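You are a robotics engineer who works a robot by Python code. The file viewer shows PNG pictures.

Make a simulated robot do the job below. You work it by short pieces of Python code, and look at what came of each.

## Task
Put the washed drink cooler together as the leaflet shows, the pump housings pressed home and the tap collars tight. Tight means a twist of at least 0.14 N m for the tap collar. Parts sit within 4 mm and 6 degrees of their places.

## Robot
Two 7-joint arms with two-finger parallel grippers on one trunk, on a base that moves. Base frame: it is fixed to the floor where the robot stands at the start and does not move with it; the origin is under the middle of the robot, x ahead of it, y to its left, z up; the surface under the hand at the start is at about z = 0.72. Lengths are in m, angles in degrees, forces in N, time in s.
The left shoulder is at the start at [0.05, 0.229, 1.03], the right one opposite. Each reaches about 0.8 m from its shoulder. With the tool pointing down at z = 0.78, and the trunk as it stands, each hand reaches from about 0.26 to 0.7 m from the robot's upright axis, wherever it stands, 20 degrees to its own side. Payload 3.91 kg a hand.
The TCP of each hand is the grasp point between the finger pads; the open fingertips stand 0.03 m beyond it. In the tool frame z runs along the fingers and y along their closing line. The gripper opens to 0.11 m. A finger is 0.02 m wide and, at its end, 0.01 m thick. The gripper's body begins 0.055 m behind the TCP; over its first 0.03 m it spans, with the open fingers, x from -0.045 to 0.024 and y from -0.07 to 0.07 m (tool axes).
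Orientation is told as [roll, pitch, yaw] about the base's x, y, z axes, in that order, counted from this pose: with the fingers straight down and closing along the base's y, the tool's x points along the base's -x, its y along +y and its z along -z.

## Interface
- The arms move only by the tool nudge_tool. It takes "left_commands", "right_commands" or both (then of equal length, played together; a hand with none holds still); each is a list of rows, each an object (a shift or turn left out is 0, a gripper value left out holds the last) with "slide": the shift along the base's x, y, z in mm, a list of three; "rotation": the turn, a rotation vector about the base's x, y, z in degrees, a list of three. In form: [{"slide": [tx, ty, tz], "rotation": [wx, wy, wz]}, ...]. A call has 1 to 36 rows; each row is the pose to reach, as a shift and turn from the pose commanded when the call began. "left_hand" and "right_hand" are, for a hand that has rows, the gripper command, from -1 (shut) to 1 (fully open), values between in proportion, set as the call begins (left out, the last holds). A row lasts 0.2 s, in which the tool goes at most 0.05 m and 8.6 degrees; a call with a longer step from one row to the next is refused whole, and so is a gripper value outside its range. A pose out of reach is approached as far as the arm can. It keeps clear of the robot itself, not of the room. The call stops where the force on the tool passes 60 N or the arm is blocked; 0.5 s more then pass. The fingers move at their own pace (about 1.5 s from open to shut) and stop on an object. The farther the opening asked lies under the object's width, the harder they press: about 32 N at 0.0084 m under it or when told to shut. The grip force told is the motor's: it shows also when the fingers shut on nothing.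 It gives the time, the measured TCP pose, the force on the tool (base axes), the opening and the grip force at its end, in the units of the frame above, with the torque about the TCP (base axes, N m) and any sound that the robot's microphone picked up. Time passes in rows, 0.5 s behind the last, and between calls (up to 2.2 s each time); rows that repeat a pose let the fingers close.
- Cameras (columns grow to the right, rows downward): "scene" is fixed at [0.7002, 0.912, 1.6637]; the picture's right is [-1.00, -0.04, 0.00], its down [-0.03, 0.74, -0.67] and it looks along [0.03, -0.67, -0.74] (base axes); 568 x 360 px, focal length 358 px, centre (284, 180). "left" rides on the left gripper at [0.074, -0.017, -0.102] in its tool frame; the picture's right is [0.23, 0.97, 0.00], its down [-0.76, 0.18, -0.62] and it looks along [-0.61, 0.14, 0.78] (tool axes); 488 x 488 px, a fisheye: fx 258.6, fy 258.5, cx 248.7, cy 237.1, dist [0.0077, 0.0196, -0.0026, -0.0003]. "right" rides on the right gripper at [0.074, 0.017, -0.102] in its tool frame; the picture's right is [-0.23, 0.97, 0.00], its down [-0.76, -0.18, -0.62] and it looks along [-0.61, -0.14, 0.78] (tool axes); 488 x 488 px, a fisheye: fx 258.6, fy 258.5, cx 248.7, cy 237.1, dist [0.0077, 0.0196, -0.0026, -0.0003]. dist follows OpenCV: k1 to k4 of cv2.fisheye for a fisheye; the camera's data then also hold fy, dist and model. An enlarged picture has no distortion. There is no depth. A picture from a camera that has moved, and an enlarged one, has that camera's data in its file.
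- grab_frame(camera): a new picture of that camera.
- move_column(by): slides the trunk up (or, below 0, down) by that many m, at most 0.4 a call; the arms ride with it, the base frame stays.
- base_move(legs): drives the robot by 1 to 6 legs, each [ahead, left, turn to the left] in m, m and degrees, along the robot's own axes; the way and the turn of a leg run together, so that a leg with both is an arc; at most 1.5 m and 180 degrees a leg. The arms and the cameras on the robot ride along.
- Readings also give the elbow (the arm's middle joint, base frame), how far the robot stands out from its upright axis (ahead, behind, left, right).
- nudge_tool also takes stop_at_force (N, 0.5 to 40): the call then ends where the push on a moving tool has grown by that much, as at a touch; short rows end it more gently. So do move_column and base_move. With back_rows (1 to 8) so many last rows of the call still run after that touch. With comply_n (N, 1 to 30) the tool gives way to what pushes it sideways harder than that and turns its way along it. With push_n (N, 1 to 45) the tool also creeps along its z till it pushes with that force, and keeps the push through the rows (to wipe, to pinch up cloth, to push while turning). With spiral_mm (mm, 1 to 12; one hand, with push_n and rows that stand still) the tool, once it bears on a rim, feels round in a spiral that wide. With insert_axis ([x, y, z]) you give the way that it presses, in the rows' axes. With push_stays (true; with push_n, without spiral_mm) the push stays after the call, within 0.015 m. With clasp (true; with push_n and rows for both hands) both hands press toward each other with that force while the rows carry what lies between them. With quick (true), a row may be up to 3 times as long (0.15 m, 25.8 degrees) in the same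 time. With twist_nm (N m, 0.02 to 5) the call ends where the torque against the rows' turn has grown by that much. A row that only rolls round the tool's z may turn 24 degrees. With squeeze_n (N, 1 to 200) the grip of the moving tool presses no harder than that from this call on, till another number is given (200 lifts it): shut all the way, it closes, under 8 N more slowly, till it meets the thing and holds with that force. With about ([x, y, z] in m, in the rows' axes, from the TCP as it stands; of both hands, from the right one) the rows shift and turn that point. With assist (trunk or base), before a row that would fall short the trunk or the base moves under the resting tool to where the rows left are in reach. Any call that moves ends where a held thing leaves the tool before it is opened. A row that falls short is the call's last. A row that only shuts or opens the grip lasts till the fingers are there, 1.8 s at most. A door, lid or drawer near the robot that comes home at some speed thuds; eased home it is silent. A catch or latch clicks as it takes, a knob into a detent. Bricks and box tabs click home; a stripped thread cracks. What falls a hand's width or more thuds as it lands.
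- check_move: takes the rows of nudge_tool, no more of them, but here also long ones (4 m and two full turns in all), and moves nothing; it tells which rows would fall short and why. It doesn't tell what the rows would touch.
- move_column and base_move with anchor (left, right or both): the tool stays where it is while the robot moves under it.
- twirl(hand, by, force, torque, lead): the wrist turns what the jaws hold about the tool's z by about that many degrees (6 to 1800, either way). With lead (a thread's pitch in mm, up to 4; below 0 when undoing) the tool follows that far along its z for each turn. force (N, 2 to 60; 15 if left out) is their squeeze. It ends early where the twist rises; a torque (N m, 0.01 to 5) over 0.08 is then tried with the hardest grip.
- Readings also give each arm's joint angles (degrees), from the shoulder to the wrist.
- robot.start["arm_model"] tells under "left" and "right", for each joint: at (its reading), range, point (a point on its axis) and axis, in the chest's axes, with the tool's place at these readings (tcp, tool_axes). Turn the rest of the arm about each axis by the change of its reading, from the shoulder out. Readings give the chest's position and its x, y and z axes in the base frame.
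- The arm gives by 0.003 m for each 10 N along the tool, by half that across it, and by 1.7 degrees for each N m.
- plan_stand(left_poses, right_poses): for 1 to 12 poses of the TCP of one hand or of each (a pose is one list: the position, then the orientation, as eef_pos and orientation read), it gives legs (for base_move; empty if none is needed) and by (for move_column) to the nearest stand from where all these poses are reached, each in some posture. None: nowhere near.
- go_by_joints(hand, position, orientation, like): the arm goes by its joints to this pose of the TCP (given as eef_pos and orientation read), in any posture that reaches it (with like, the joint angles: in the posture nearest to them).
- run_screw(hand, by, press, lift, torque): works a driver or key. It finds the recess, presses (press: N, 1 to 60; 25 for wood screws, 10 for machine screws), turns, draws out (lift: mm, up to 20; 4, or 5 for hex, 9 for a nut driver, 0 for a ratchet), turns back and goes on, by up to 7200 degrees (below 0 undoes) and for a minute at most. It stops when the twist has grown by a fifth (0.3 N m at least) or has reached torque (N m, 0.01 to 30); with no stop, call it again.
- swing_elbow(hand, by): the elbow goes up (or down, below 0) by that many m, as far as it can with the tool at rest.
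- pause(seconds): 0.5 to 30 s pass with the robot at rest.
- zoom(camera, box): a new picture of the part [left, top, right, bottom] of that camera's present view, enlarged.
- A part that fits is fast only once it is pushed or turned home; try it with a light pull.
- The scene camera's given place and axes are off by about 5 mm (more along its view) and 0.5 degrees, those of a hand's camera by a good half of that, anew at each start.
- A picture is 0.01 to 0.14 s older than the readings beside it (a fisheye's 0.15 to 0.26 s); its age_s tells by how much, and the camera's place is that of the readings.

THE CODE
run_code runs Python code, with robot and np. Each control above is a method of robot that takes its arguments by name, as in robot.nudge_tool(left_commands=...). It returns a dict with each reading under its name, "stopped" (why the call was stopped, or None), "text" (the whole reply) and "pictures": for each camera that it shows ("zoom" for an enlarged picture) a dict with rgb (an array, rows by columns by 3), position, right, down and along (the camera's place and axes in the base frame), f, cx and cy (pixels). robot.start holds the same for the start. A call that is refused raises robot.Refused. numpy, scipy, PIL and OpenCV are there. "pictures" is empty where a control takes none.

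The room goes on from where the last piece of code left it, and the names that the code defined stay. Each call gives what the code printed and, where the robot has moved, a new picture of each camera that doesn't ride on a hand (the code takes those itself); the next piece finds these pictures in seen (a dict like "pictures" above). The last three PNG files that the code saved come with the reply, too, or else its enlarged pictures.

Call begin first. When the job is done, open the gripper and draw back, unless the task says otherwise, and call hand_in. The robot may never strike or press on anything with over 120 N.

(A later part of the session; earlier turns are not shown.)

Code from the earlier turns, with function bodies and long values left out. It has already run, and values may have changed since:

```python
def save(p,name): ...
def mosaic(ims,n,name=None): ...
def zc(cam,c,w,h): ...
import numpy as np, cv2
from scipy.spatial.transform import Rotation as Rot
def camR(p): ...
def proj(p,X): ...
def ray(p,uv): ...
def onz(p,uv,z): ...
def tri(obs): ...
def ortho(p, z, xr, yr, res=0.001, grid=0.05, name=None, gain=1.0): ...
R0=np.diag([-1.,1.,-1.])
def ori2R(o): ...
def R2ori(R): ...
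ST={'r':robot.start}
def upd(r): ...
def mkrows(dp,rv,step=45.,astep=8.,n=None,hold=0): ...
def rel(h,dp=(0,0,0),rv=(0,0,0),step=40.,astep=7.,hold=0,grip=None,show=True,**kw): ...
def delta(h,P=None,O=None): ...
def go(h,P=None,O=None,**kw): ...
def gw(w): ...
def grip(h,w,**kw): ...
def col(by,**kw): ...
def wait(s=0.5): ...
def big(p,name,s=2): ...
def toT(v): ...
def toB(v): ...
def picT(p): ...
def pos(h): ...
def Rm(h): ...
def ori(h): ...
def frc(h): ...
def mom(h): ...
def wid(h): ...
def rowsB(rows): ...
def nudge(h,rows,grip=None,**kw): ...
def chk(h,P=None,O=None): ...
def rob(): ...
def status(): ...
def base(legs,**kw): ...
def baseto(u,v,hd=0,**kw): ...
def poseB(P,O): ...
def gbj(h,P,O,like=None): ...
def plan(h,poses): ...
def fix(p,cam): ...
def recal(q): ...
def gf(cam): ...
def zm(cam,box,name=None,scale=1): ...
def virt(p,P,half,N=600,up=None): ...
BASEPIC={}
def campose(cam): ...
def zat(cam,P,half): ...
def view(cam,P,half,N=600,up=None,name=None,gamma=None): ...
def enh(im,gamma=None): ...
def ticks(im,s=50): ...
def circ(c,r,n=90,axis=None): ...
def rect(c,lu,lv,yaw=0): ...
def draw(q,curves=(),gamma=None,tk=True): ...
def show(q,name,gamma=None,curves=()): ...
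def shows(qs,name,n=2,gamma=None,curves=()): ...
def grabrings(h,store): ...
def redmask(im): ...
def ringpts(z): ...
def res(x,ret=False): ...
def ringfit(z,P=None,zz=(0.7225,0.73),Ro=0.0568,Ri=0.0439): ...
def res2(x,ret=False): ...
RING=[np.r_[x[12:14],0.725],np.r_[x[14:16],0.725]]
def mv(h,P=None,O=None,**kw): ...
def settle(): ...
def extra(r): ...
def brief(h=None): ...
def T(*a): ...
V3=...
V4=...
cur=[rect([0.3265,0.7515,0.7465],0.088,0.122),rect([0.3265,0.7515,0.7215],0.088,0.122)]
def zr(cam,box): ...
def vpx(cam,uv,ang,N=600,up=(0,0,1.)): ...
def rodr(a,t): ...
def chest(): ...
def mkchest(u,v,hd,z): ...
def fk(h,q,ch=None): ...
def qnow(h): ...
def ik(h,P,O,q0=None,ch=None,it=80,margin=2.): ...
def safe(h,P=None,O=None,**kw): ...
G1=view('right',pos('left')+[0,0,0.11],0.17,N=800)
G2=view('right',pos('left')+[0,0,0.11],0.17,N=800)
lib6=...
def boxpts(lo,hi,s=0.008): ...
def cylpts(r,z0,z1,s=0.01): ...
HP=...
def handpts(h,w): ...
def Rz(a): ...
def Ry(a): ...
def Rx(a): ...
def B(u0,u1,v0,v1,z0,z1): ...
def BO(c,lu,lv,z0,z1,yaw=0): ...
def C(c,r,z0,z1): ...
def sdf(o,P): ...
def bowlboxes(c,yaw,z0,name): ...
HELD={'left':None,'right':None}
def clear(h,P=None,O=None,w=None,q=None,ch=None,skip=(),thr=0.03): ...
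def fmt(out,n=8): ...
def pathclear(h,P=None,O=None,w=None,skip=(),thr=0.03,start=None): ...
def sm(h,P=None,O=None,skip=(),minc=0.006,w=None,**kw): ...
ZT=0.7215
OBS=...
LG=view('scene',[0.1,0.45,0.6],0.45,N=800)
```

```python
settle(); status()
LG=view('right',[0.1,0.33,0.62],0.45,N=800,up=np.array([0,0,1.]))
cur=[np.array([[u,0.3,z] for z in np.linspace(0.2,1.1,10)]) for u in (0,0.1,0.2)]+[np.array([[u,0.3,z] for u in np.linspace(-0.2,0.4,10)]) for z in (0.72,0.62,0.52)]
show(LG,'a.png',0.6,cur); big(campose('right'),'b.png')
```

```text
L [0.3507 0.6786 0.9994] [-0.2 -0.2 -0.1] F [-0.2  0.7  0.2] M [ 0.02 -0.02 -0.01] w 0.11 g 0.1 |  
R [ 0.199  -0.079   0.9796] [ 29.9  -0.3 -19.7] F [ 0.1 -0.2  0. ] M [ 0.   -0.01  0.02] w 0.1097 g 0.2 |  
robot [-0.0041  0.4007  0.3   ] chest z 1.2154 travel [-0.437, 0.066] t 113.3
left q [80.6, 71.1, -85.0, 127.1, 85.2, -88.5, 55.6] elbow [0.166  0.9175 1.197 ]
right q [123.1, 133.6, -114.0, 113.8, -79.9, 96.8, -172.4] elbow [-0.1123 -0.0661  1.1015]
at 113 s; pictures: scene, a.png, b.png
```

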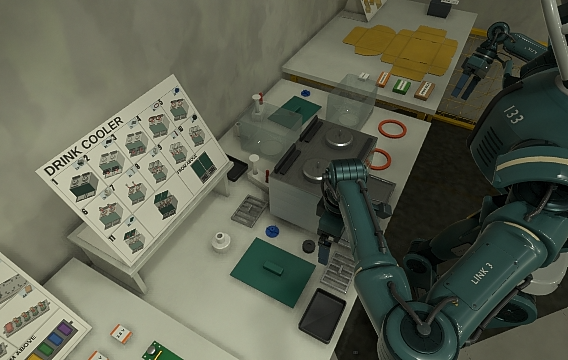

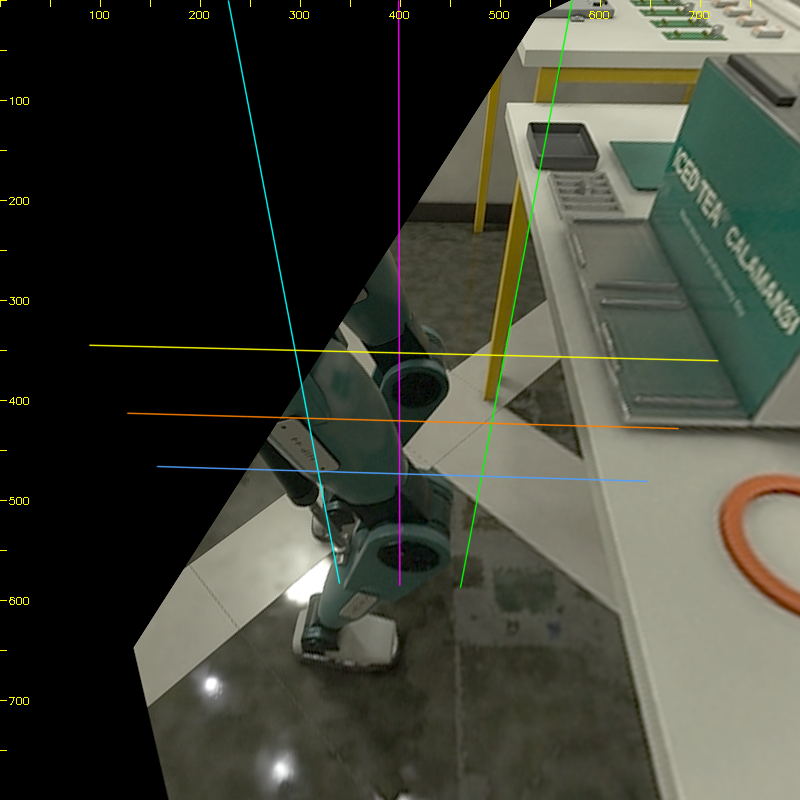

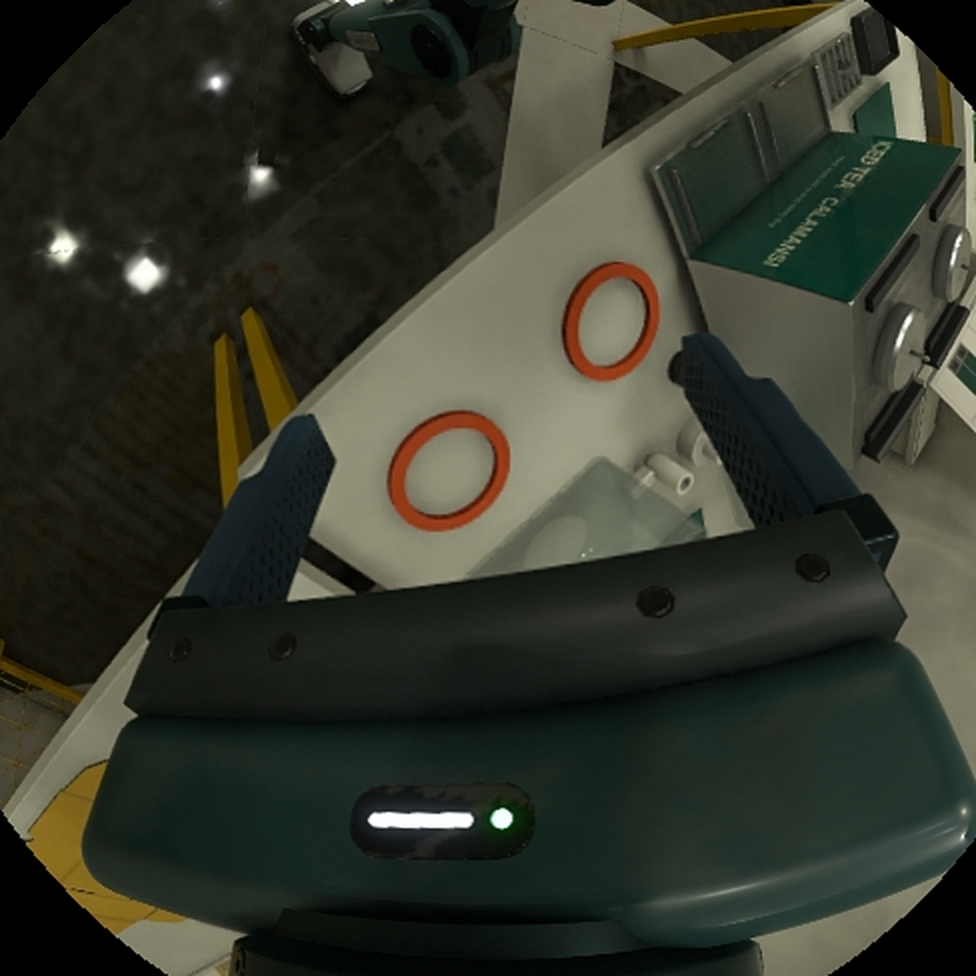

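```python
lib7 = r'''
from scipy.optimize import least_squares
from scipy import ndimage as ndi
def findedges(q,X,rng=6,pol=0,chan=None,minf=2.0):
    # X: polyline in 3D; gives points in the picture on the strongest edge along the normals
    im=q['rgb'].astype(np.float32)
    g=im.mean(2) if chan is None else im@np.asarray(chan,np.float32)
    g=cv2.GaussianBlur(g,(0,0),1.0)
    uv=proj(q,X); t=np.gradient(uv,axis=0); t/=np.linalg.norm(t,axis=1)[:,None]+1e-9; n=np.stack([t[:,1],-t[:,0]],1)
    s=np.arange(-rng,rng+0.01,0.25); S=uv[:,None]+s[None,:,None]*n[:,None]
    v=ndi.map_coordinates(g,[S[...,1],S[...,0]],order=1,cval=np.nan)
    d=np.gradient(v,0.25,axis=1); d=np.nan_to_num(np.abs(d) if pol==0 else d*pol)
    d=ndi.gaussian_filter1d(d,2,axis=1)
    k=d.argmax(1); f=d.max(1); ok=(f>minf)&(k>0)&(k<len(s)-1)
    return uv+s[k][:,None]*n,n,ok
def fitedges(qs,model,x0,rngs=(10,5,3),chan=None,minf=1.5,pol=0,prior=None,name=None,gamma=None,n=2):
    # model(x,i) -> list of polylines for view i
    x=np.array(x0,float)
    for rng in rngs:
        obs=[[findedges(q,X,rng,pol,chan,minf) for X in model(x,i)] for i,q in enumerate(qs)]
        def f(y):
            o=[(((proj(q,X)-p)*nn).sum(1))[ok] for i,q in enumerate(qs) for X,(p,nn,ok) in zip(model(y,i),obs[i])]
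            if prior is not None: o.append((y-np.array(x0))/np.array(prior))
            return np.concatenate(o)
        s=least_squares(f,x,loss='cauchy',f_scale=1.0,x_scale='jac'); x=s.x
    print('fit',x,'n',len(s.fun),'med px %.2f'%np.median(np.abs(s.fun)))
    if name: mosaic([draw(q,model(x,i),gamma) for i,q in enumerate(qs)],min(n,len(qs)),name)
    return x
def seg(a,b,n=20): return np.linspace(np.asarray(a,float),np.asarray(b,float),n)
def sides(c,lu,lv,yaw=0,inset=0.008,which='bflr',Rr=None):
    Rr=Rz(yaw) if Rr is None else Rr; a,b=lu/2,lv/2; c=np.asarray(c,float)
    S={'b':([a,-b+inset,0],[a,b-inset,0]),'l':([a-inset,b,0],[-a+inset,b,0]),'f':([-a,b-inset,0],[-a,-b+inset,0]),'r':([-a+inset,-b,0],[a-inset,-b,0])}
    return [c+seg(*S[k])@Rr.T for k in which]
def top(cam,P,half,N=600):
    z=zat(cam,P,half*1.3)
    q={'position':np.array([P[0],P[1],P[2]+50.]),'right':np.array([0,-1.,0]),'down':np.array([-1.,0,0]),'along':np.array([0,0,-1.]),'f':N/2*50/half,'cx':N/2,'cy':N/2}
    U,V=np.meshgrid(np.arange(N),np.arange(N)); X=onz(q,np.stack([U,V],-1),P[2]); uv=proj(z,X).astype(np.float32)
    q['rgb']=cv2.remap(z['rgb'],uv[...,0],uv[...,1],cv2.INTER_CUBIC); q['src']=z
    return q
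def fine(h,P,O=None,n=2,tol=0.0004,hold=2,**kw):
    for i in range(n):
        dp,rv=delta(h,P,O)
        if np.linalg.norm(dp)<tol*1000 and np.linalg.norm(rv)<0.3: break
        rel(h,dp,rv,hold=hold,show=False,**kw)
    brief(h)
'''
open('lib7.py','w').write(lib7); exec(lib7)
sm('right',[0.30,0.03,1.08],[0,0,0])
def traymodel(x,i):
    c=[x[0],x[1],x[2]]; cb=[x[0],x[1],0.7235]
    if i==0: return sides(c,x[3],x[4],x[5],0.012,'bflr')
    return sides(c,x[3],x[4],x[5],0.012,'bflr')
x=fitedges([V3['trayA'],V4['trayA']],traymodel,[0.3255,0.7495,0.743,0.086,0.12,0],rngs=(5,3,2),name='a.png',gamma=0.6)
```

```text
R [0.3007 0.0305 1.0796] [-0.3  0.2 -0.2] F [0.8 0.  1.1] M [ 0.04 -0.04  0.01] w 0.1097 g 0.0 |  right roll: [310.0, -30.0]
fit [ 0.3251  0.7493  0.7438  0.0855  0.1209 -0.0981] n 135 med px 0.24
at 115 s; pictures: scene, a.png
```

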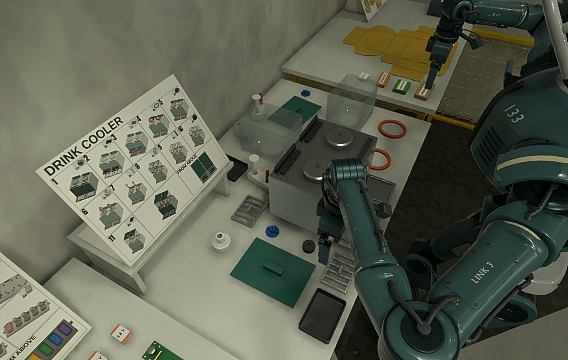

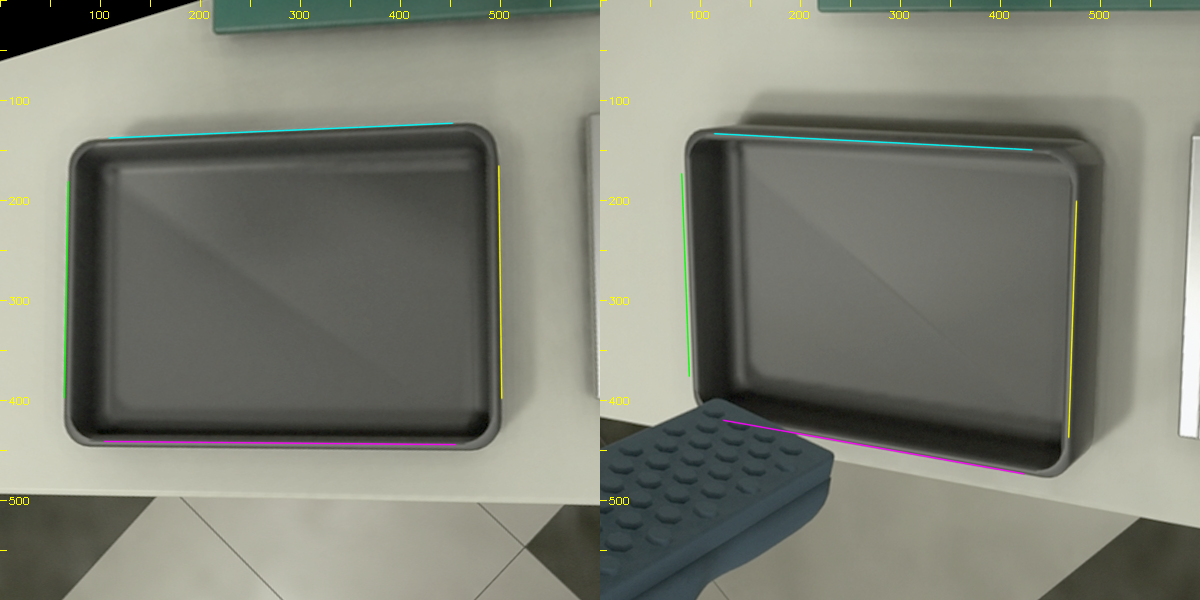

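```python
sm('left',[0.3165,0.8078,0.83],[0,-15,0],grip=gw(0.026),hold=5); settle()
q=view('left',[0.3245,0.765,0.742],0.09)
def traym(x,i): return sides([x[0],x[1],0.742],0.086,0.12,x[2],0.012,'bflr')
x=fitedges([q],traym,[0.3245,0.749,0],rngs=(10,5,3),name='a.png',gamma=0.6,minf=5); status()
```

```text
L [0.3166 0.8096 0.8302] [  0.4 -15.   -0.3] F [ 0.8 -0.3  0. ] M [0.01 0.02 0.02] w 0.0257 g 0.1 |  left roll: [220.0, -120.0]
fit [0.3272 0.7491 0.0141] n 57 med px 0.14
L [0.3166 0.8095 0.8302] [  0.3 -15.   -0.3] F [-0.  -0.9  0.8] M [-0.02 -0.01  0.  ] w 0.0257 g 0.1 |  
R [0.3008 0.0306 1.0795] [-0.2  0.2 -0.2] F [-0.2  0.1  1.3] M [ 0.01 -0.03  0.04] w 0.1097 g 0.0 |  
robot [-0.0041  0.4007  0.3   ] chest z 1.2175 travel [-0.437, 0.066] t 117.8
left q [56.1, 88.1, -99.0, 117.9, 51.6, -42.7, 46.9] elbow [0.0713 0.9387 1.1979]
right q [123.5, 92.7, -111.3, 130.2, -83.1, 100.4, -141.1] elbow [ 0.0563 -0.1367  1.2149]
at 118 s; pictures: scene, a.png
```

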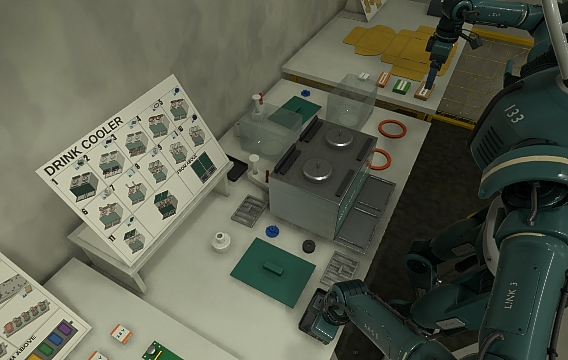

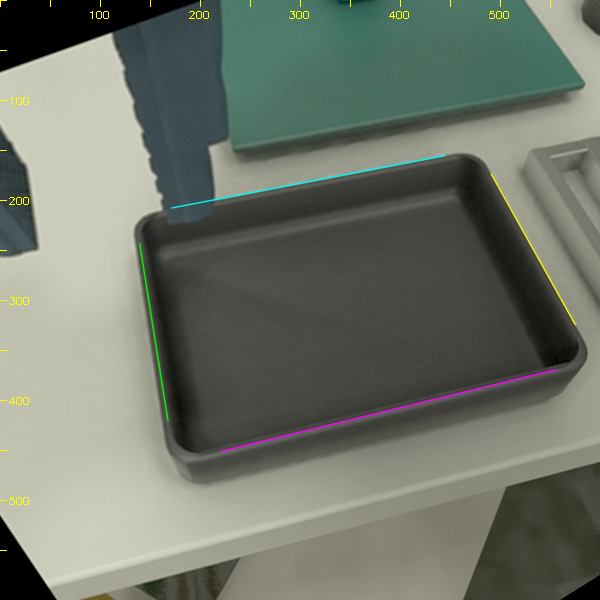

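```python
mv('left',[0.3178,0.8078,0.762],[0,-15,0],step=15,stop_at_force=6)
fine('left',[0.3178,0.8078,0.762],[0,-15,0])
grip('left',0)
rel('left',[0,0,40],step=10,hold=2); settle()
q=view('left',pos('left')+[0.008,-0.05,-0.02],0.09)
c=pos('left')+[0.008,-0.0588,-0.02]
show(q,'a.png',0.6,sides(c,0.086,0.12)+sides(c-[0,0,0.0205],0.086,0.12,which='f'))
```

```text
L [0.317  0.8077 0.7618] [ -0.1 -15.1   0.2] F [-0.5  1.  -0.4] M [-0.03 -0.   -0.03] w 0.0257 g 0.1 |  left roll: [240.0, -120.0]
L [0.3167 0.8093 0.7626] [ -0.1 -15.1   0.2] F [ 0.1 -0.6  0.3] M [-0.04  0.    0.01] w 0.0257 g 0.0 |  left roll: [240.0, -120.0]
L [0.3166 0.8095 0.7625] [  0.1 -15.1  -0.4] F [-0.1  0.   0.9] M [ 0.    0.   -0.04] w 0.0021 g 31.9 |  left roll: [240.0, -120.0]
L [0.3163 0.809  0.8027] [  0.2 -15.   -0.4] F [ 0.3 -0.7 -0.8] M [ 0.02 -0.   -0.03] w 0.0021 g 31.7 |  left roll: [220.0, -120.0]
at 125 s; pictures: scene, a.png
```

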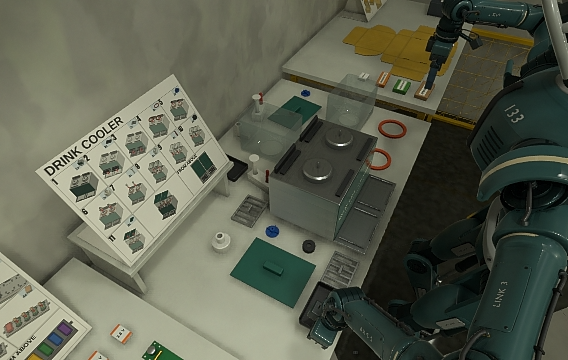

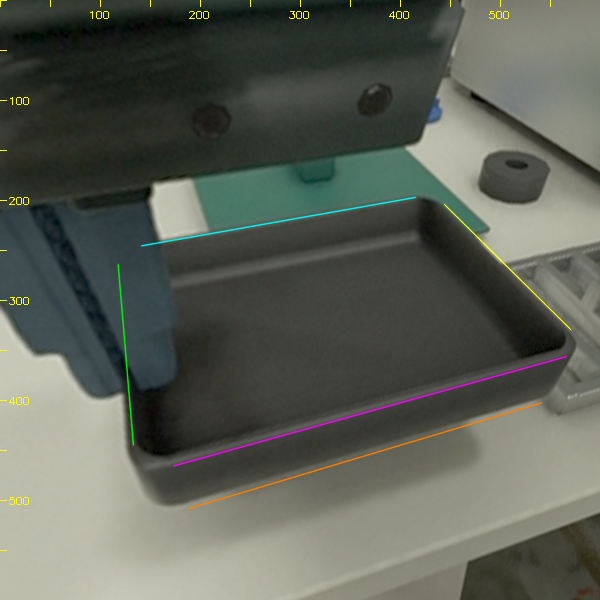

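```python
OBS.pop('trayA')
def sethold(h,X): HELD[h]=(np.asarray(X)-pos(h))@Rm(h)
offT=np.array([0.009,-0.0585,-0.02])
sethold('left',pos('left')+offT+boxpts([-0.043,-0.06,-0.0205],[0.043,0.06,0]))
sm('left',[0.32,0.5085,0.805],[0,-15,0],step=25)
sm('left',[0.3315,0.5085,0.792],[0,-15,0],step=8,minc=0.003); settle()
c=pos('left')+offT
q=view('left',c,0.10,N=800)
ribs=[seg([0.3007,v,0.7457],[0.3803,v,0.7457]) for v in (0.5144,0.3855,0.3533)]+[seg([0.2935,0.42,0.7457],[0.2935,0.48,0.7457])]
show(q,'a.png',0.6,sides(c,0.086,0.12)+sides(c-[0,0,0.0205],0.086,0.12,which='f')+ribs); status()
```

```text
near: held-cooler 16, held-gridAh 21, held-shelf 25
L [0.3227 0.5083 0.8049] [  0.1 -14.7   0.3] F [ 0.4 -0.  -0.5] M [-0.01  0.    0.01] w 0.0021 g 31.4 |  left roll: [300.0, -140.0]
   near: held-cooler 5, held-shelf 12, fing-shelf 21, body-cooler 28, held-table 30
L [0.3285 0.51   0.792 ] [ -0.3 -15.1  -0.1] F [ 0.1 -1.1 -0.8] M [0.06 0.02 0.03] w 0.0021 g 32.7 |  left roll: [300.0, -140.0]
L [0.3285 0.51   0.7922] [ -0.3 -15.1  -0.1] F [ 0.2 -0.5 -1.4] M [ 0.02  0.01 -0.01] w 0.0021 g 31.7 |  
R [0.3008 0.0306 1.0795] [-0.2  0.2 -0.2] F [-1.   0.2 -0.3] M [0.01 0.04 0.  ] w 0.1097 g 0.1 |  
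robot [-0.0041  0.4007  0.3   ] chest z 1.2159 travel [-0.437, 0.066] t 129.8
left q [52.1, 36.4, -99.3, 116.4, 32.2, -76.9, 90.4] elbow [0.2497 0.8002 1.0567]
right q [123.6, 92.6, -111.2, 130.2, -83.0, 100.6, -141.0] elbow [ 0.0594 -0.1394  1.2156]
at 130 s; pictures: scene, a.png
```

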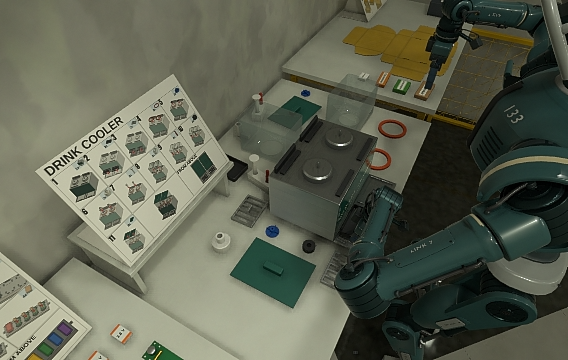

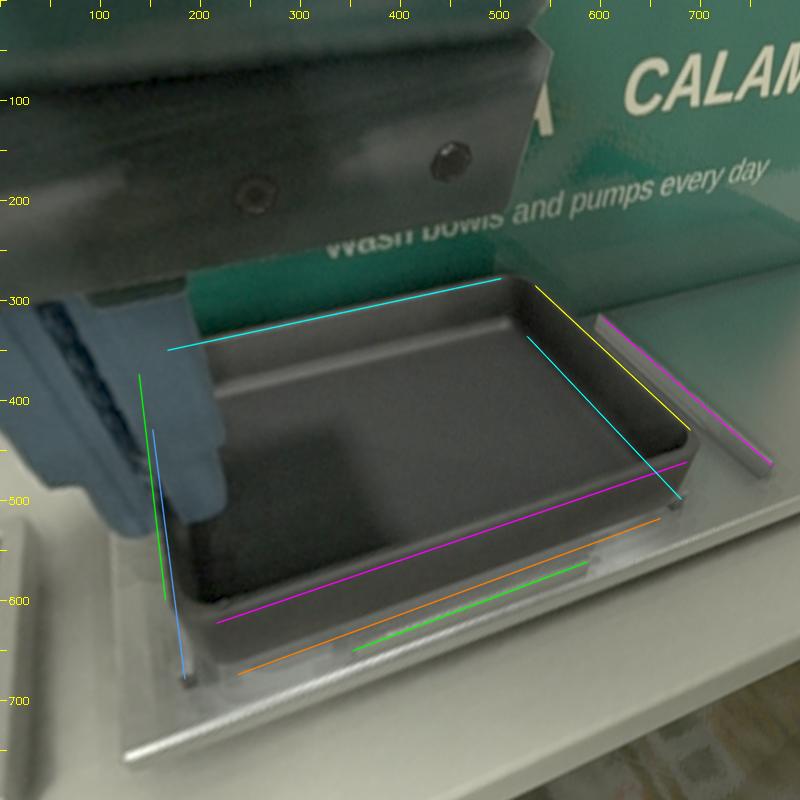

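```python
rel('left',[2,-1.5,0],hold=2); wait(0.5); brief('left')
rel('left',[0,0,-16],step=2,stop_at_force=4); wait(0.5); brief('left'); BASEPIC.pop('leftk',None)
c=pos('left')+offT
q=view('left',c,0.10,N=800); show(q,'a.png',0.6)
```

```text
L [0.3319 0.5072 0.7937] [ -0.3 -15.1  -0.1] F [-0.5  0.2 -0.6] M [ 0.03  0.01 -0.01] w 0.0021 g 32.3 |  left roll: [300.0, -140.0]
L [0.3317 0.5072 0.7937] [ -0.3 -15.1  -0.1] F [ 0.4 -0.3 -0.7] M [0.03 0.   0.  ] w 0.0021 g 32.4 |  
L [0.3314 0.5079 0.7825] [ -0.3 -15.2  -0.1] F [-0.3 -0.   1. ] M [ 0.05 -0.01  0.  ] w 0.0021 g 32.3 | STOP stopped in row 7 (left hand): the force on the tool changed by as much as was asked; the commanded pose now lies on the row's line, as far along as the tool got left roll: [300.0, -140.0] / stopped in row 7 (left hand): the force on the tool changed by as much as was asked; the commanded pose now lies on the row's line, as far along as the tool got
L [0.3314 0.5079 0.7825] [ -0.3 -15.2  -0.1] F [ 0.5 -0.1  0. ] M [ 0.06 -0.05 -0.05] w 0.0021 g 32.3 |
at 133 s; pictures: scene, a.png
```

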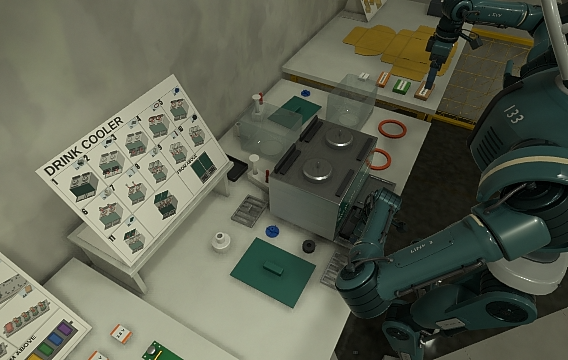

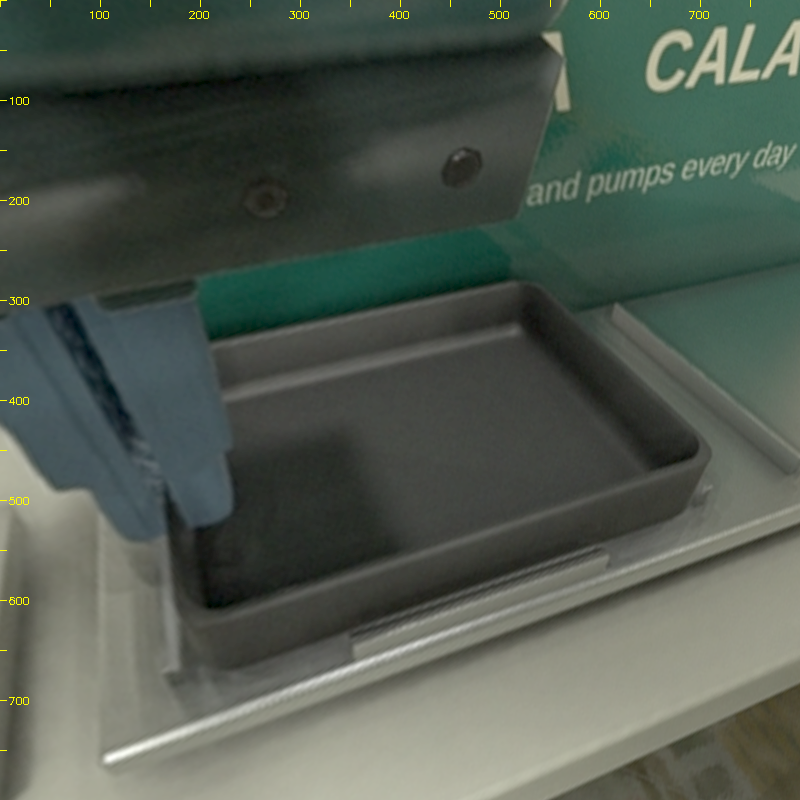

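```python
def extra(r):
    o=[]
    for l in r['text'].split('\n'):
        if not l or l.startswith(('t:','left_','right_','trunk travel','robot x','stands out','chest ','at ')): continue
        if r.get('stopped') and l==r['stopped']: continue
        o.append(l.replace("joints allow a turn about the tool's z of",'roll'))
    return o
def brief(h=None):
    r=ST['r']; e=extra(r); s=str(r.get('stopped')).replace("the force on the tool changed by as much as was asked; the commanded pose now lies on the row's line, as far along as the tool got",'touch')
    for hh in ([h] if h else ['left','right']):
        print(hh[0].upper(),pos(hh),np.round(ori(hh),1),'F',np.round(frc(hh),1),'M',np.round(mom(hh),2),'w',r[hh+'_gripper_width'],'g',r[hh+'_grip_force'],'|',('STOP '+s) if r.get('stopped') else '',' / '.join(e))
rel('left',[0,0,-1],hold=1)
grip('left',0.02); HELD['left']=None
rel('left',[-5,0,50],step=15)
OBS['trayL']=BO([0.3405,0.45],0.086,0.12,0.74,0.761)
sm('left',[0.36,0.48,0.99],[0,0,0],minc=0.003) if False else None
sm('left',[0.33,0.48,0.99],[0,-5,0]); sm('left',[0.39,0.47,1.0],[0,0,0]); settle()
q=top('left',[0.3405,0.45,0.7605],0.09)
x=fitedges([q],lambda x,i: sides([x[0],x[1],0.7605],0.086,0.12,x[2],0.012),[0.3405,0.45,0],name='a.png',gamma=0.6,minf=5)
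```

```text
L [0.3314 0.5079 0.7824] [ -0.3 -15.2  -0.1] F [ 0.2 -0.5  2.7] M [ 0.02 -0.    0.01] w 0.0021 g 32.1 |  left roll: [300.0, -140.0]
L [0.3318 0.5061 0.7817] [ -0.3 -15.2  -0.1] F [-0.5  0.2  0.9] M [-0.01 -0.    0.  ] w 0.02 g 0.2 |  left roll: [300.0, -140.0]
L [0.3262 0.5077 0.8325] [ -0.3 -15.2   0. ] F [ 0.   0.  -0.2] M [ 0.01  0.   -0.02] w 0.02 g 0.0 |  left roll: [300.0, -140.0]
L [0.3289 0.4803 0.9891] [-0.1 -5.  -0.2] F [-0.3  0.1 -0.5] M [-0.02 -0.03 -0.04] w 0.02 g 0.1 |  left roll: [270.0, -80.0]
L [0.3912 0.4705 1.001 ] [0.  0.3 0.1] F [ 1.  -0.2  0.9] M [-0.01 -0.02  0.01] w 0.02 g 0.1 |  left roll: [250.0, -90.0]
fit [ 0.3403  0.4507 -0.0942] n 40 med px 0.17
at 139 s; pictures: scene, a.png
```

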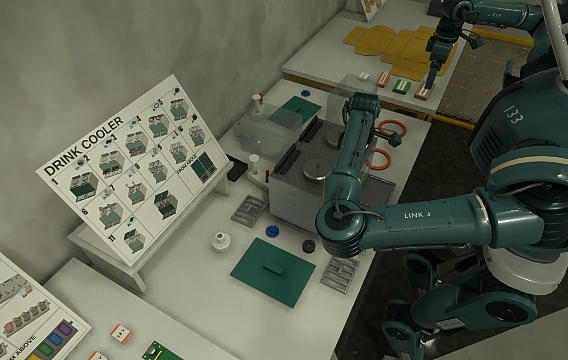

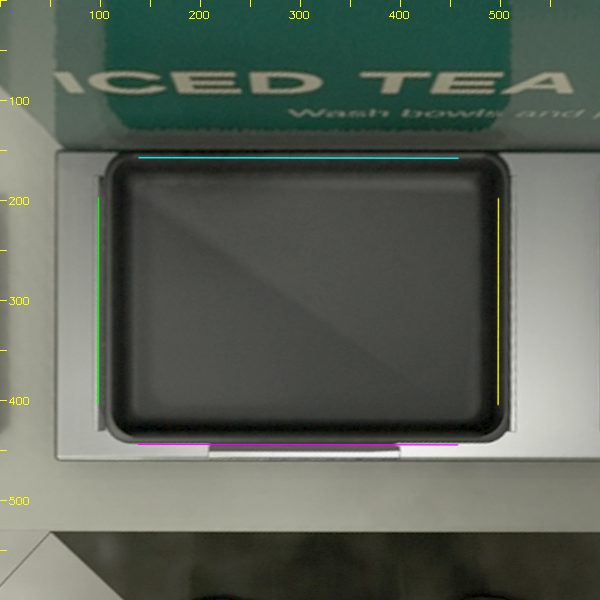

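```python
def ikmulti(h,P,O,ch,n=6,seed=0):
    rng=np.random.default_rng(seed); sol=[]
    s=1 if h=='left' else -1
    seeds=[[90,40,-80,80,s*85,-s*90,s*a] for a in (-120,-40,40,120)]+[[60,60,-90,60,s*60,-s*60,s*a] for a in (-100,0,100)]
    for q0 in seeds:
        q,e=ik(h,P,O,q0,ch,it=60)
        if e<1e-3: sol.append(q)
    return sol
def ptool(yaw,lean=0,leandir=0):
    # tool turned by yaw about its own axis, then leaned so that it points toward direction leandir (deg, 0=+u)
    ax=np.array([np.sin(np.radians(leandir)),-np.cos(np.radians(leandir)),0])
    return Rot.from_rotvec(ax*np.radians(lean)).as_matrix()@Rz(yaw)@R0
print(R2ori(ptool(0,15)))
PB=np.array([0.85,0.411,0.757])
for h,hd,vs in (('left',-55,(0.15,0.25)),('right',55,(0.40,0.50,0.58))):
  for v in vs:
    ch=mkchest(0.06,v,hd,1.17)
    for yaw,lean in ((-3,0),(177,10),(177,20)):
        sol=ikmulti(h,PB,ptool(yaw,lean),ch)
        if not sol: print(h,v,yaw,lean,'none'); continue
        seen_=[]
        for q in sol:
            if any(abs(q[6]-s[6])<60 for s in seen_): continue
            seen_.append(q)
            print(h,v,yaw,lean,np.round(q),fk(h,q,ch)[2][3],fmt(clear(h,PB,ptool(yaw,lean),0.11,q,ch,skip=('trayB','table')),4))
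```

```text
[  0. -15.   0.]
left 0.15 -3 0 none
left 0.15 177 10 [  44.   69. -117.   14.  162.  -52.  161.] [0.5551 0.3349 1.0711] body-easel1 26, fing-easel2 26
left 0.15 177 20 [  44.   81. -106.   41.  144.  -29.  170.] [0.549  0.38   1.1191] body-tube1 20, body-easel1 26, fing-easel2 26, wrist-tube1 29
left 0.25 -3 0 none
left 0.25 177 10 [  45.   74.  -85.   38.  112.  -48. -170.] [0.5595 0.4442 1.0961] body-easel1 26, fing-easel2 26
left 0.25 177 20 [  54.   80. -103.   53.  107.  -31. -156.] [0.5565 0.4659 1.1232] body-tube1 20, body-easel1 26, fing-easel2 26, wrist-tube1 29
right 0.4 -3 0 none
right 0.4 177 10 [ 59.  57. -88.  34. -85.  54.  35.] [0.5723 0.2969 1.0767] body-easel1 26, fing-easel2 26
right 0.4 177 20 [ 60.  64. -94.  50. -98.  44.  54.] [0.5735 0.2648 1.0916] body-tube1 20, body-easel1 26, fing-easel2 26, wrist-tube1 29
right 0.5 -3 0 none
right 0.5 177 10 [ 56.  69. -93.  41. -74.  49.  27.] [0.5686 0.3352 1.0958] body-easel1 26, fing-easel2 26
right 0.5 177 20 [ 57.  75. -99.  55. -88.  36.  44.] [0.5647 0.3092 1.1131] body-tube1 20, body-easel1 26, fing-easel2 26, wrist-tube1 29
right 0.58 -3 0 none
right 0.58 177 10 [ 53.  74. -99.  37. -58.  46.  13.] [0.5626 0.3894 1.1031] body-easel1 26, fing-easel2 26
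right 0.58 177 20 [  55.   80. -105.   52.  -70.   30.   28.] [0.5561 0.3627 1.1247] body-tube1 20, body-easel1 26, fing-easel2 26, wrist-tube1 29
at 139 s; pictures: none, as the robot has not moved
```

```python
def rf(x,y,z):
    a=rob(); p=Rz(a[2])@[x,y,0]; return np.array([a[0]+p[0],a[1]+p[1],z])
grip('left',0.06)
sm('left',rf(0.33,0.22,1.10),[0,0,-10])
sm('right',rf(0.38,-0.22,1.12),[0,0,-90]); 
baseto(0.0,0.52,55); status(); print(ST['r']['stands out'])
LG=view('scene',[0.1,0.5,0.7],0.4,N=800); show(LG,'a.png',0.6); big(gf('right'),'b.png')
```

```text
L [0.3912 0.4705 1.0011] [0.1 0.3 0.1] F [ 0.4 -0.6  1.1] M [-0.   -0.01  0.02] w 0.0599 g 0.1 |  left roll: [250.0, -90.0]
L [0.3256 0.6202 1.0989] [ -0.1  -0.2 -10.1] F [-0.7 -0.2 -0.8] M [0.   0.04 0.02] w 0.0599 g 0.0 |  left roll: [230.0, -110.0]
R [0.3775 0.1816 1.1203] [ -0.2  -0.1 -89.9] F [ 0.6  0.6 -1. ] M [-0.04  0.02  0.  ] w 0.1097 g 0.1 |  right roll: [210.0, -140.0]
robot [ 0.0021  0.5183 55.4   ] None []
L [0.0106 0.9142 1.099 ] [-0.  -0.2 44.9] F [-0.5 -0.3 -0.4] M [-0.02 -0.05  0.  ] w 0.0599 g 0.0 |  
R [0.3969 0.7044 1.1193] [ -0.3  -0.2 -34.8] F [-0.  -0.4  0.9] M [ 0.01 -0.03  0.02] w 0.1097 g 0.0 |  
robot [ 0.0021  0.5183 55.4   ] chest z 1.2152 travel [-0.435, 0.068] t 148.9
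left q [84.9, 59.9, -67.7, 131.6, 100.0, -105.0, 62.2] elbow [-0.2709  0.9827  1.2088]
right q [122.8, 55.1, -109.7, 119.6, -70.2, 88.3, -29.0] elbow [0.5177 0.4311 1.314 ]
[0.447, 0.295, 0.552, 0.539]
at 149 s; pictures: scene, a.png, b.png
```

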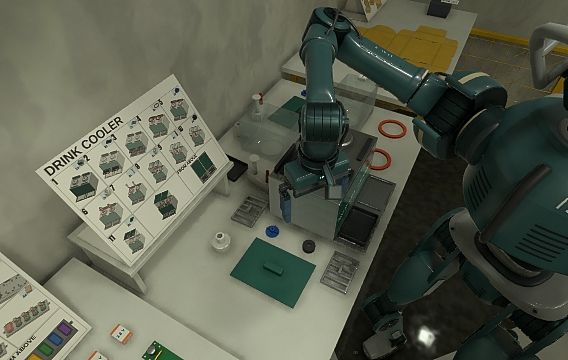

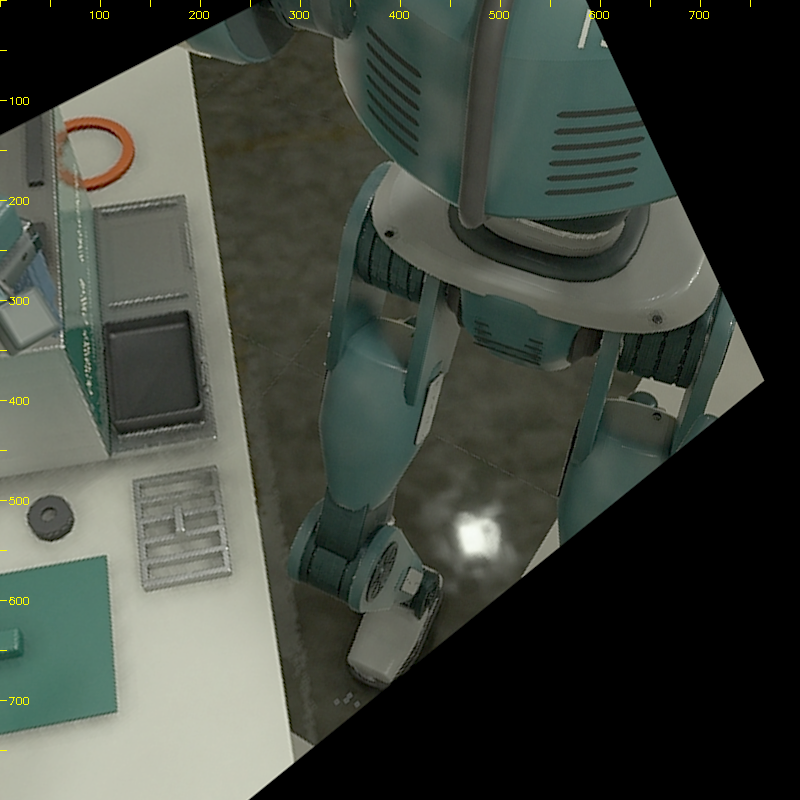

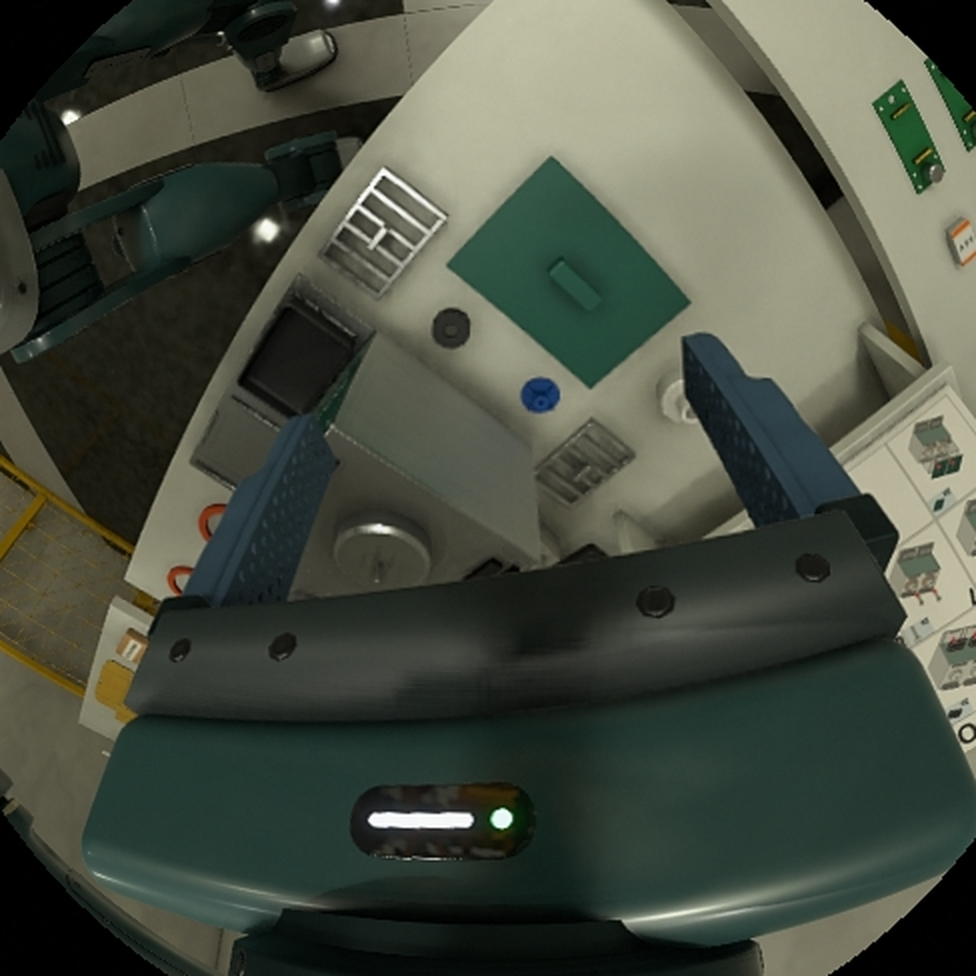

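```python
Fr=campose('right')
T(LG,(389,233),Fr,(11,144))
T(LG,(289,570),Fr,(333/2,175/2))
# edge of outer thigh plate: rays against assumed heights
for uv in [(345,230),(333,330),(320,410),(325,460)]:
    print(uv,[np.round(onz(LG,uv,z),3) for z in (0.8,0.7,0.6)])
for uv in [(10,180),(45,157),(90,133),(120,115)]:
    print(uv,[np.round(onz(Fr,uv,z),3) for z in (0.8,0.7,0.6)])
```

```text
[0.1002 0.454  0.8999] [(-0.2, -1.7), (0.5, -0.7)]
[0.2343 0.5806 0.5416] [(3.3, -3.8), (2.0, -0.1)]
(345, 230) [array([0.125, 0.355, 0.8  ]), array([0.112, 0.266, 0.7  ]), array([0.1  , 0.177, 0.6  ])]
(333, 330) [array([0.159, 0.475, 0.8  ]), array([0.15, 0.4 , 0.7 ]), array([0.141, 0.324, 0.6  ])]
(320, 410) [array([0.186, 0.561, 0.8  ]), array([0.18 , 0.495, 0.7  ]), array([0.175, 0.43 , 0.6  ])]
(325, 460) [array([0.19 , 0.612, 0.8  ]), array([0.185, 0.553, 0.7  ]), array([0.18 , 0.494, 0.6  ])]
(10, 180) [array([0.039, 0.257, 0.8  ]), array([-0.034,  0.137,  0.7  ]), array([-0.107,  0.017,  0.6  ])]
(45, 157) [array([0.122, 0.384, 0.8  ]), array([0.068, 0.294, 0.7  ]), array([0.014, 0.204, 0.6  ])]
(90, 133) [array([0.197, 0.496, 0.8  ]), array([0.161, 0.432, 0.7  ]), array([0.126, 0.369, 0.6  ])]
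(120, 115) [array([0.233, 0.561, 0.8  ]), array([0.205, 0.513, 0.7  ]), array([0.178, 0.464, 0.6  ])]
at 149 s; pictures: none, as the robot has not moved
```

```python
baseto(0.0,0.44,75); 
baseto(0.048,0.44,75,stop_at_force=15); status()
for P,O in (([0.60,0.42,1.08],ptool(-120,0)),([0.76,0.41,1.02],ptool(-183,15))):
    sm('right',P,O)
settle(); status()
q=view('right',[0.855,0.411,0.742],0.11); big(campose('right'),'b.png')
show(q,'a.png',0.6,sides([0.855,0.411,0.742],0.12,0.086,-3))
```

```text
robot [ 0.0015  0.4422 74.7   ] None []
robot [ 0.0319  0.4439 75.1   ] stopped in leg 1: the robot was blocked (the scanner: something stands in the base's way); the commanded pose is now the measured one ['stops so far: 1']
L [-0.0946  0.8134  1.0997] [ 0.1 -0.2 64.6] F [ 0.8 -0.2 -0.7] M [-0.01  0.   -0.01] w 0.0599 g 0.0 | STOP stopped in leg 1: the robot was blocked (the scanner: something stands in the base's way); the commanded pose is now the measured one stops so far: 1
R [0.341  0.7474 1.1219] [ -0.2  -0.2 -15.2] F [-0.6  0.7  0.4] M [0.   0.01 0.02] w 0.1097 g 0.0 | STOP stopped in leg 1: the robot was blocked (the scanner: something stands in the base's way); the commanded pose is now the measured one stops so far: 1
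robot [ 0.0319  0.4439 75.1   ] chest z 1.2158 travel [-0.435, 0.068] t 154.1
left q [84.9, 59.8, -67.7, 131.6, 100.0, -105.0, 62.3] elbow [-0.3862  0.7808  1.2073]
right q [122.8, 55.1, -109.6, 119.6, -70.2, 88.3, -29.0] elbow [0.5409 0.525  1.3143]
R [0.601  0.4187 1.0796] [  -0.1   -0.3 -120.2] F [ 0.2 -0.6  0.2] M [-0.05 -0.02  0.02] w 0.1097 g 0.0 |  right roll: [170.0, -170.0] / stops so far: 1
R [0.7594 0.4114 1.0177] [ -0.6  15.4 177. ] F [ 0.4 -0.1 -0.1] M [-0.01  0.    0.02] w 0.1097 g 0.1 |  right roll: [120.0, -220.0] / stops so far: 1
L [-0.0946  0.8134  1.0997] [ 0.1 -0.2 64.6] F [-0.  -0.4  0.1] M [ 0.04 -0.    0.  ] w 0.0599 g 0.0 |  stops so far: 1
R [0.7592 0.4114 1.0178] [ -0.6  15.4 177.1] F [0.3 0.6 0.8] M [-0.01 -0.   -0.04] w 0.1097 g 0.1 |  stops so far: 1
robot [ 0.0319  0.4439 75.1   ] chest z 1.209 travel [-0.428, 0.075] t 160.8
left q [86.2, 59.6, -67.5, 131.1, 101.3, -105.6, 62.4] elbow [-0.3824  0.7846  1.2045]
right q [88.2, 123.2, -90.6, 94.2, -100.5, 77.2, 50.2] elbow [0.4874 0.2094 1.2132]
at 161 s; pictures: scene, b.png, a.png
```

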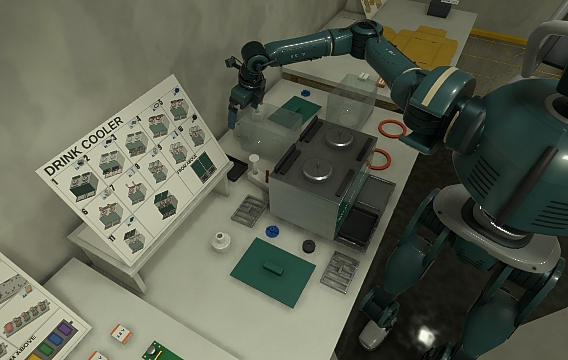

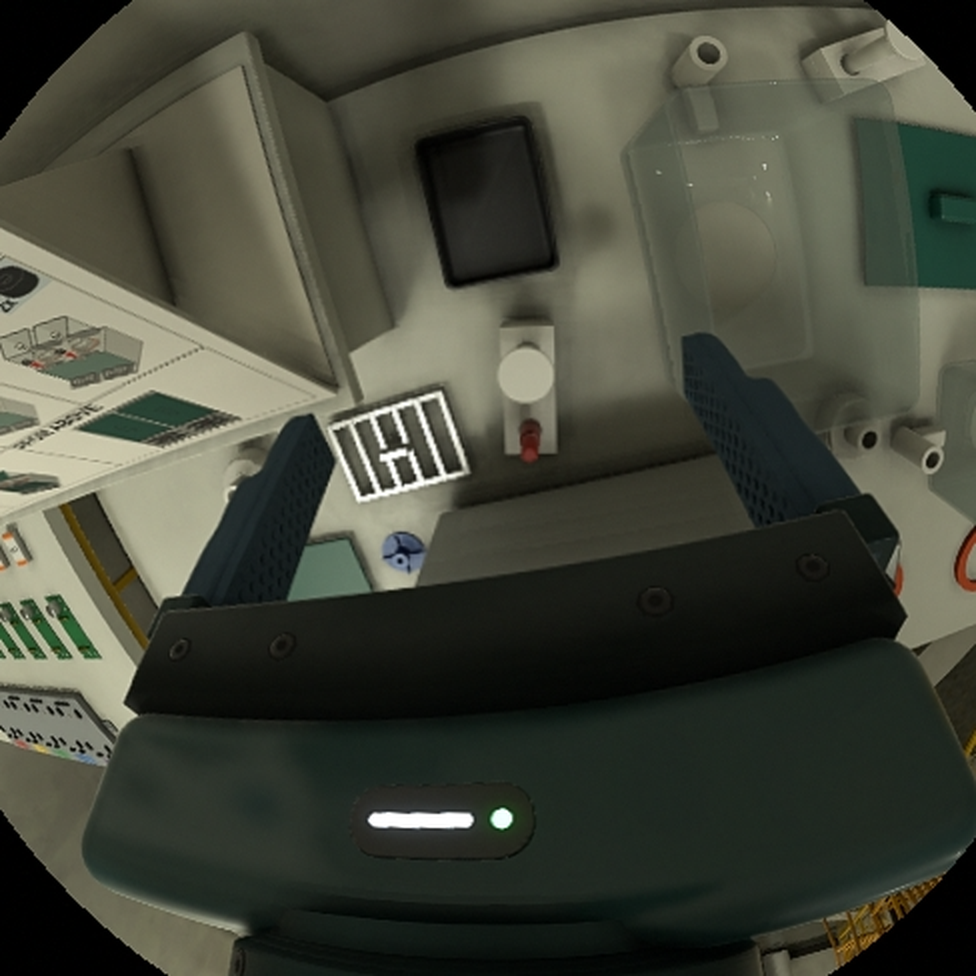

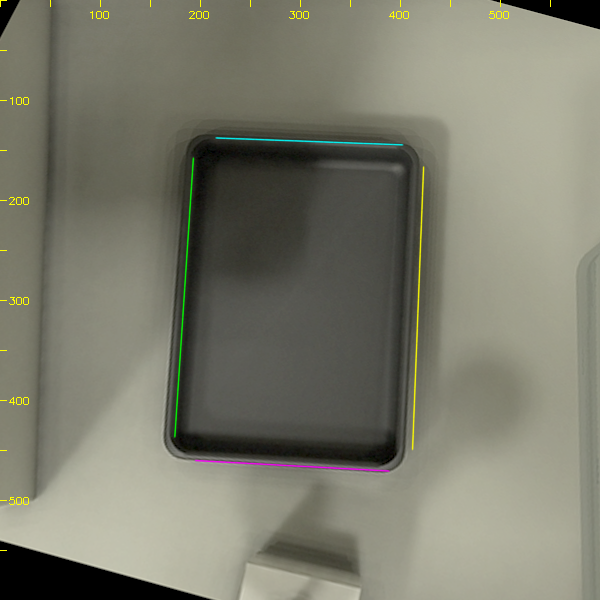

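```python
x=fitedges([q],lambda x,i: sides([x[0],x[1],0.742],0.12,0.086,x[2],0.012),[0.8555,0.414,-3],rngs=(6,4,3),name='a.png',gamma=0.6,minf=4)
TB=x.copy()
VB1={'tube':view('right',[0.7388,0.4124,0.80],0.07),'bowl':view('right',[0.80,0.235,0.80],0.17)}
shows(VB1.values(),'b.png',gamma=0.8)
for lean in (15,20,25,30):
  for du in (0,-0.01):
    O=Rz(TB[2])@ptool(180,lean); P=np.array([TB[0]+du-0.03*np.sin(np.radians(lean)),TB[1],0.7215+0.004+0.03*np.cos(np.radians(lean))+0.01*np.sin(np.radians(lean))])
    qq,e=ik('right',P,O); print(lean,du,P,np.round(qq),round(e,4),fmt(clear('right',P,O,0.11,qq,skip=('trayB','table')),4))
```

```text
fit [ 0.8547  0.4147 -3.9595] n 55 med px 0.52
15 0 [0.8469 0.4147 0.7571] [  48.   74. -135.   33.   -9.   32.    7.] 0.0001 body-easel1 20, fing-easel2 22, body-tube1 23, body-easel3 27
15 -0.01 [0.8369 0.4147 0.7571] [  54.   76. -137.   39.  -15.   28.   10.] 0.0002 body-tube1 14, body-easel1 20, fing-easel2 22, body-tube1s 24
20 0 [0.8444 0.4147 0.7571] [  53.   78. -134.   43.  -24.   21.   16.] 0.0001 body-tube1 14, body-easel1 20, fing-easel2 21, wrist-tube1 23
20 -0.01 [0.8344 0.4147 0.7571] [  58.   80. -137.   48.  -31.   19.   22.] 0.0001 body-tube1 4, wrist-tube1 14, body-tube1s 14, body-easel1 20
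25 0 [0.842  0.4147 0.7569] [  56.   80. -134.   50.  -46.   13.   36.] 0.0002 body-tube1 6, wrist-tube1 12, body-tube1s 16, body-easel1 20
25 -0.01 [0.832  0.4147 0.7569] [  61.   82. -138.   54.  -57.   12.   47.] 0.0001 body-tube1 -2, wrist-tube1 3, body-tube1s 6, wrist-tube1s 13
30 0 [0.8397 0.4147 0.7565] [  63.   80. -144.   55.  -87.    7.   80.] 0.0001 wrist-tube1 1, body-tube1 5, body-tube1s 8, wrist-tube1s 10
30 -0.01 [0.8297 0.4147 0.7565] [  66.   82. -145.   59. -107.    8.   97.] 0.0001 wrist-tube1 -6, body-tube1s -1, body-tube1 0, wrist-tube1s 3
at 161 s; pictures: a.png, b.png
```

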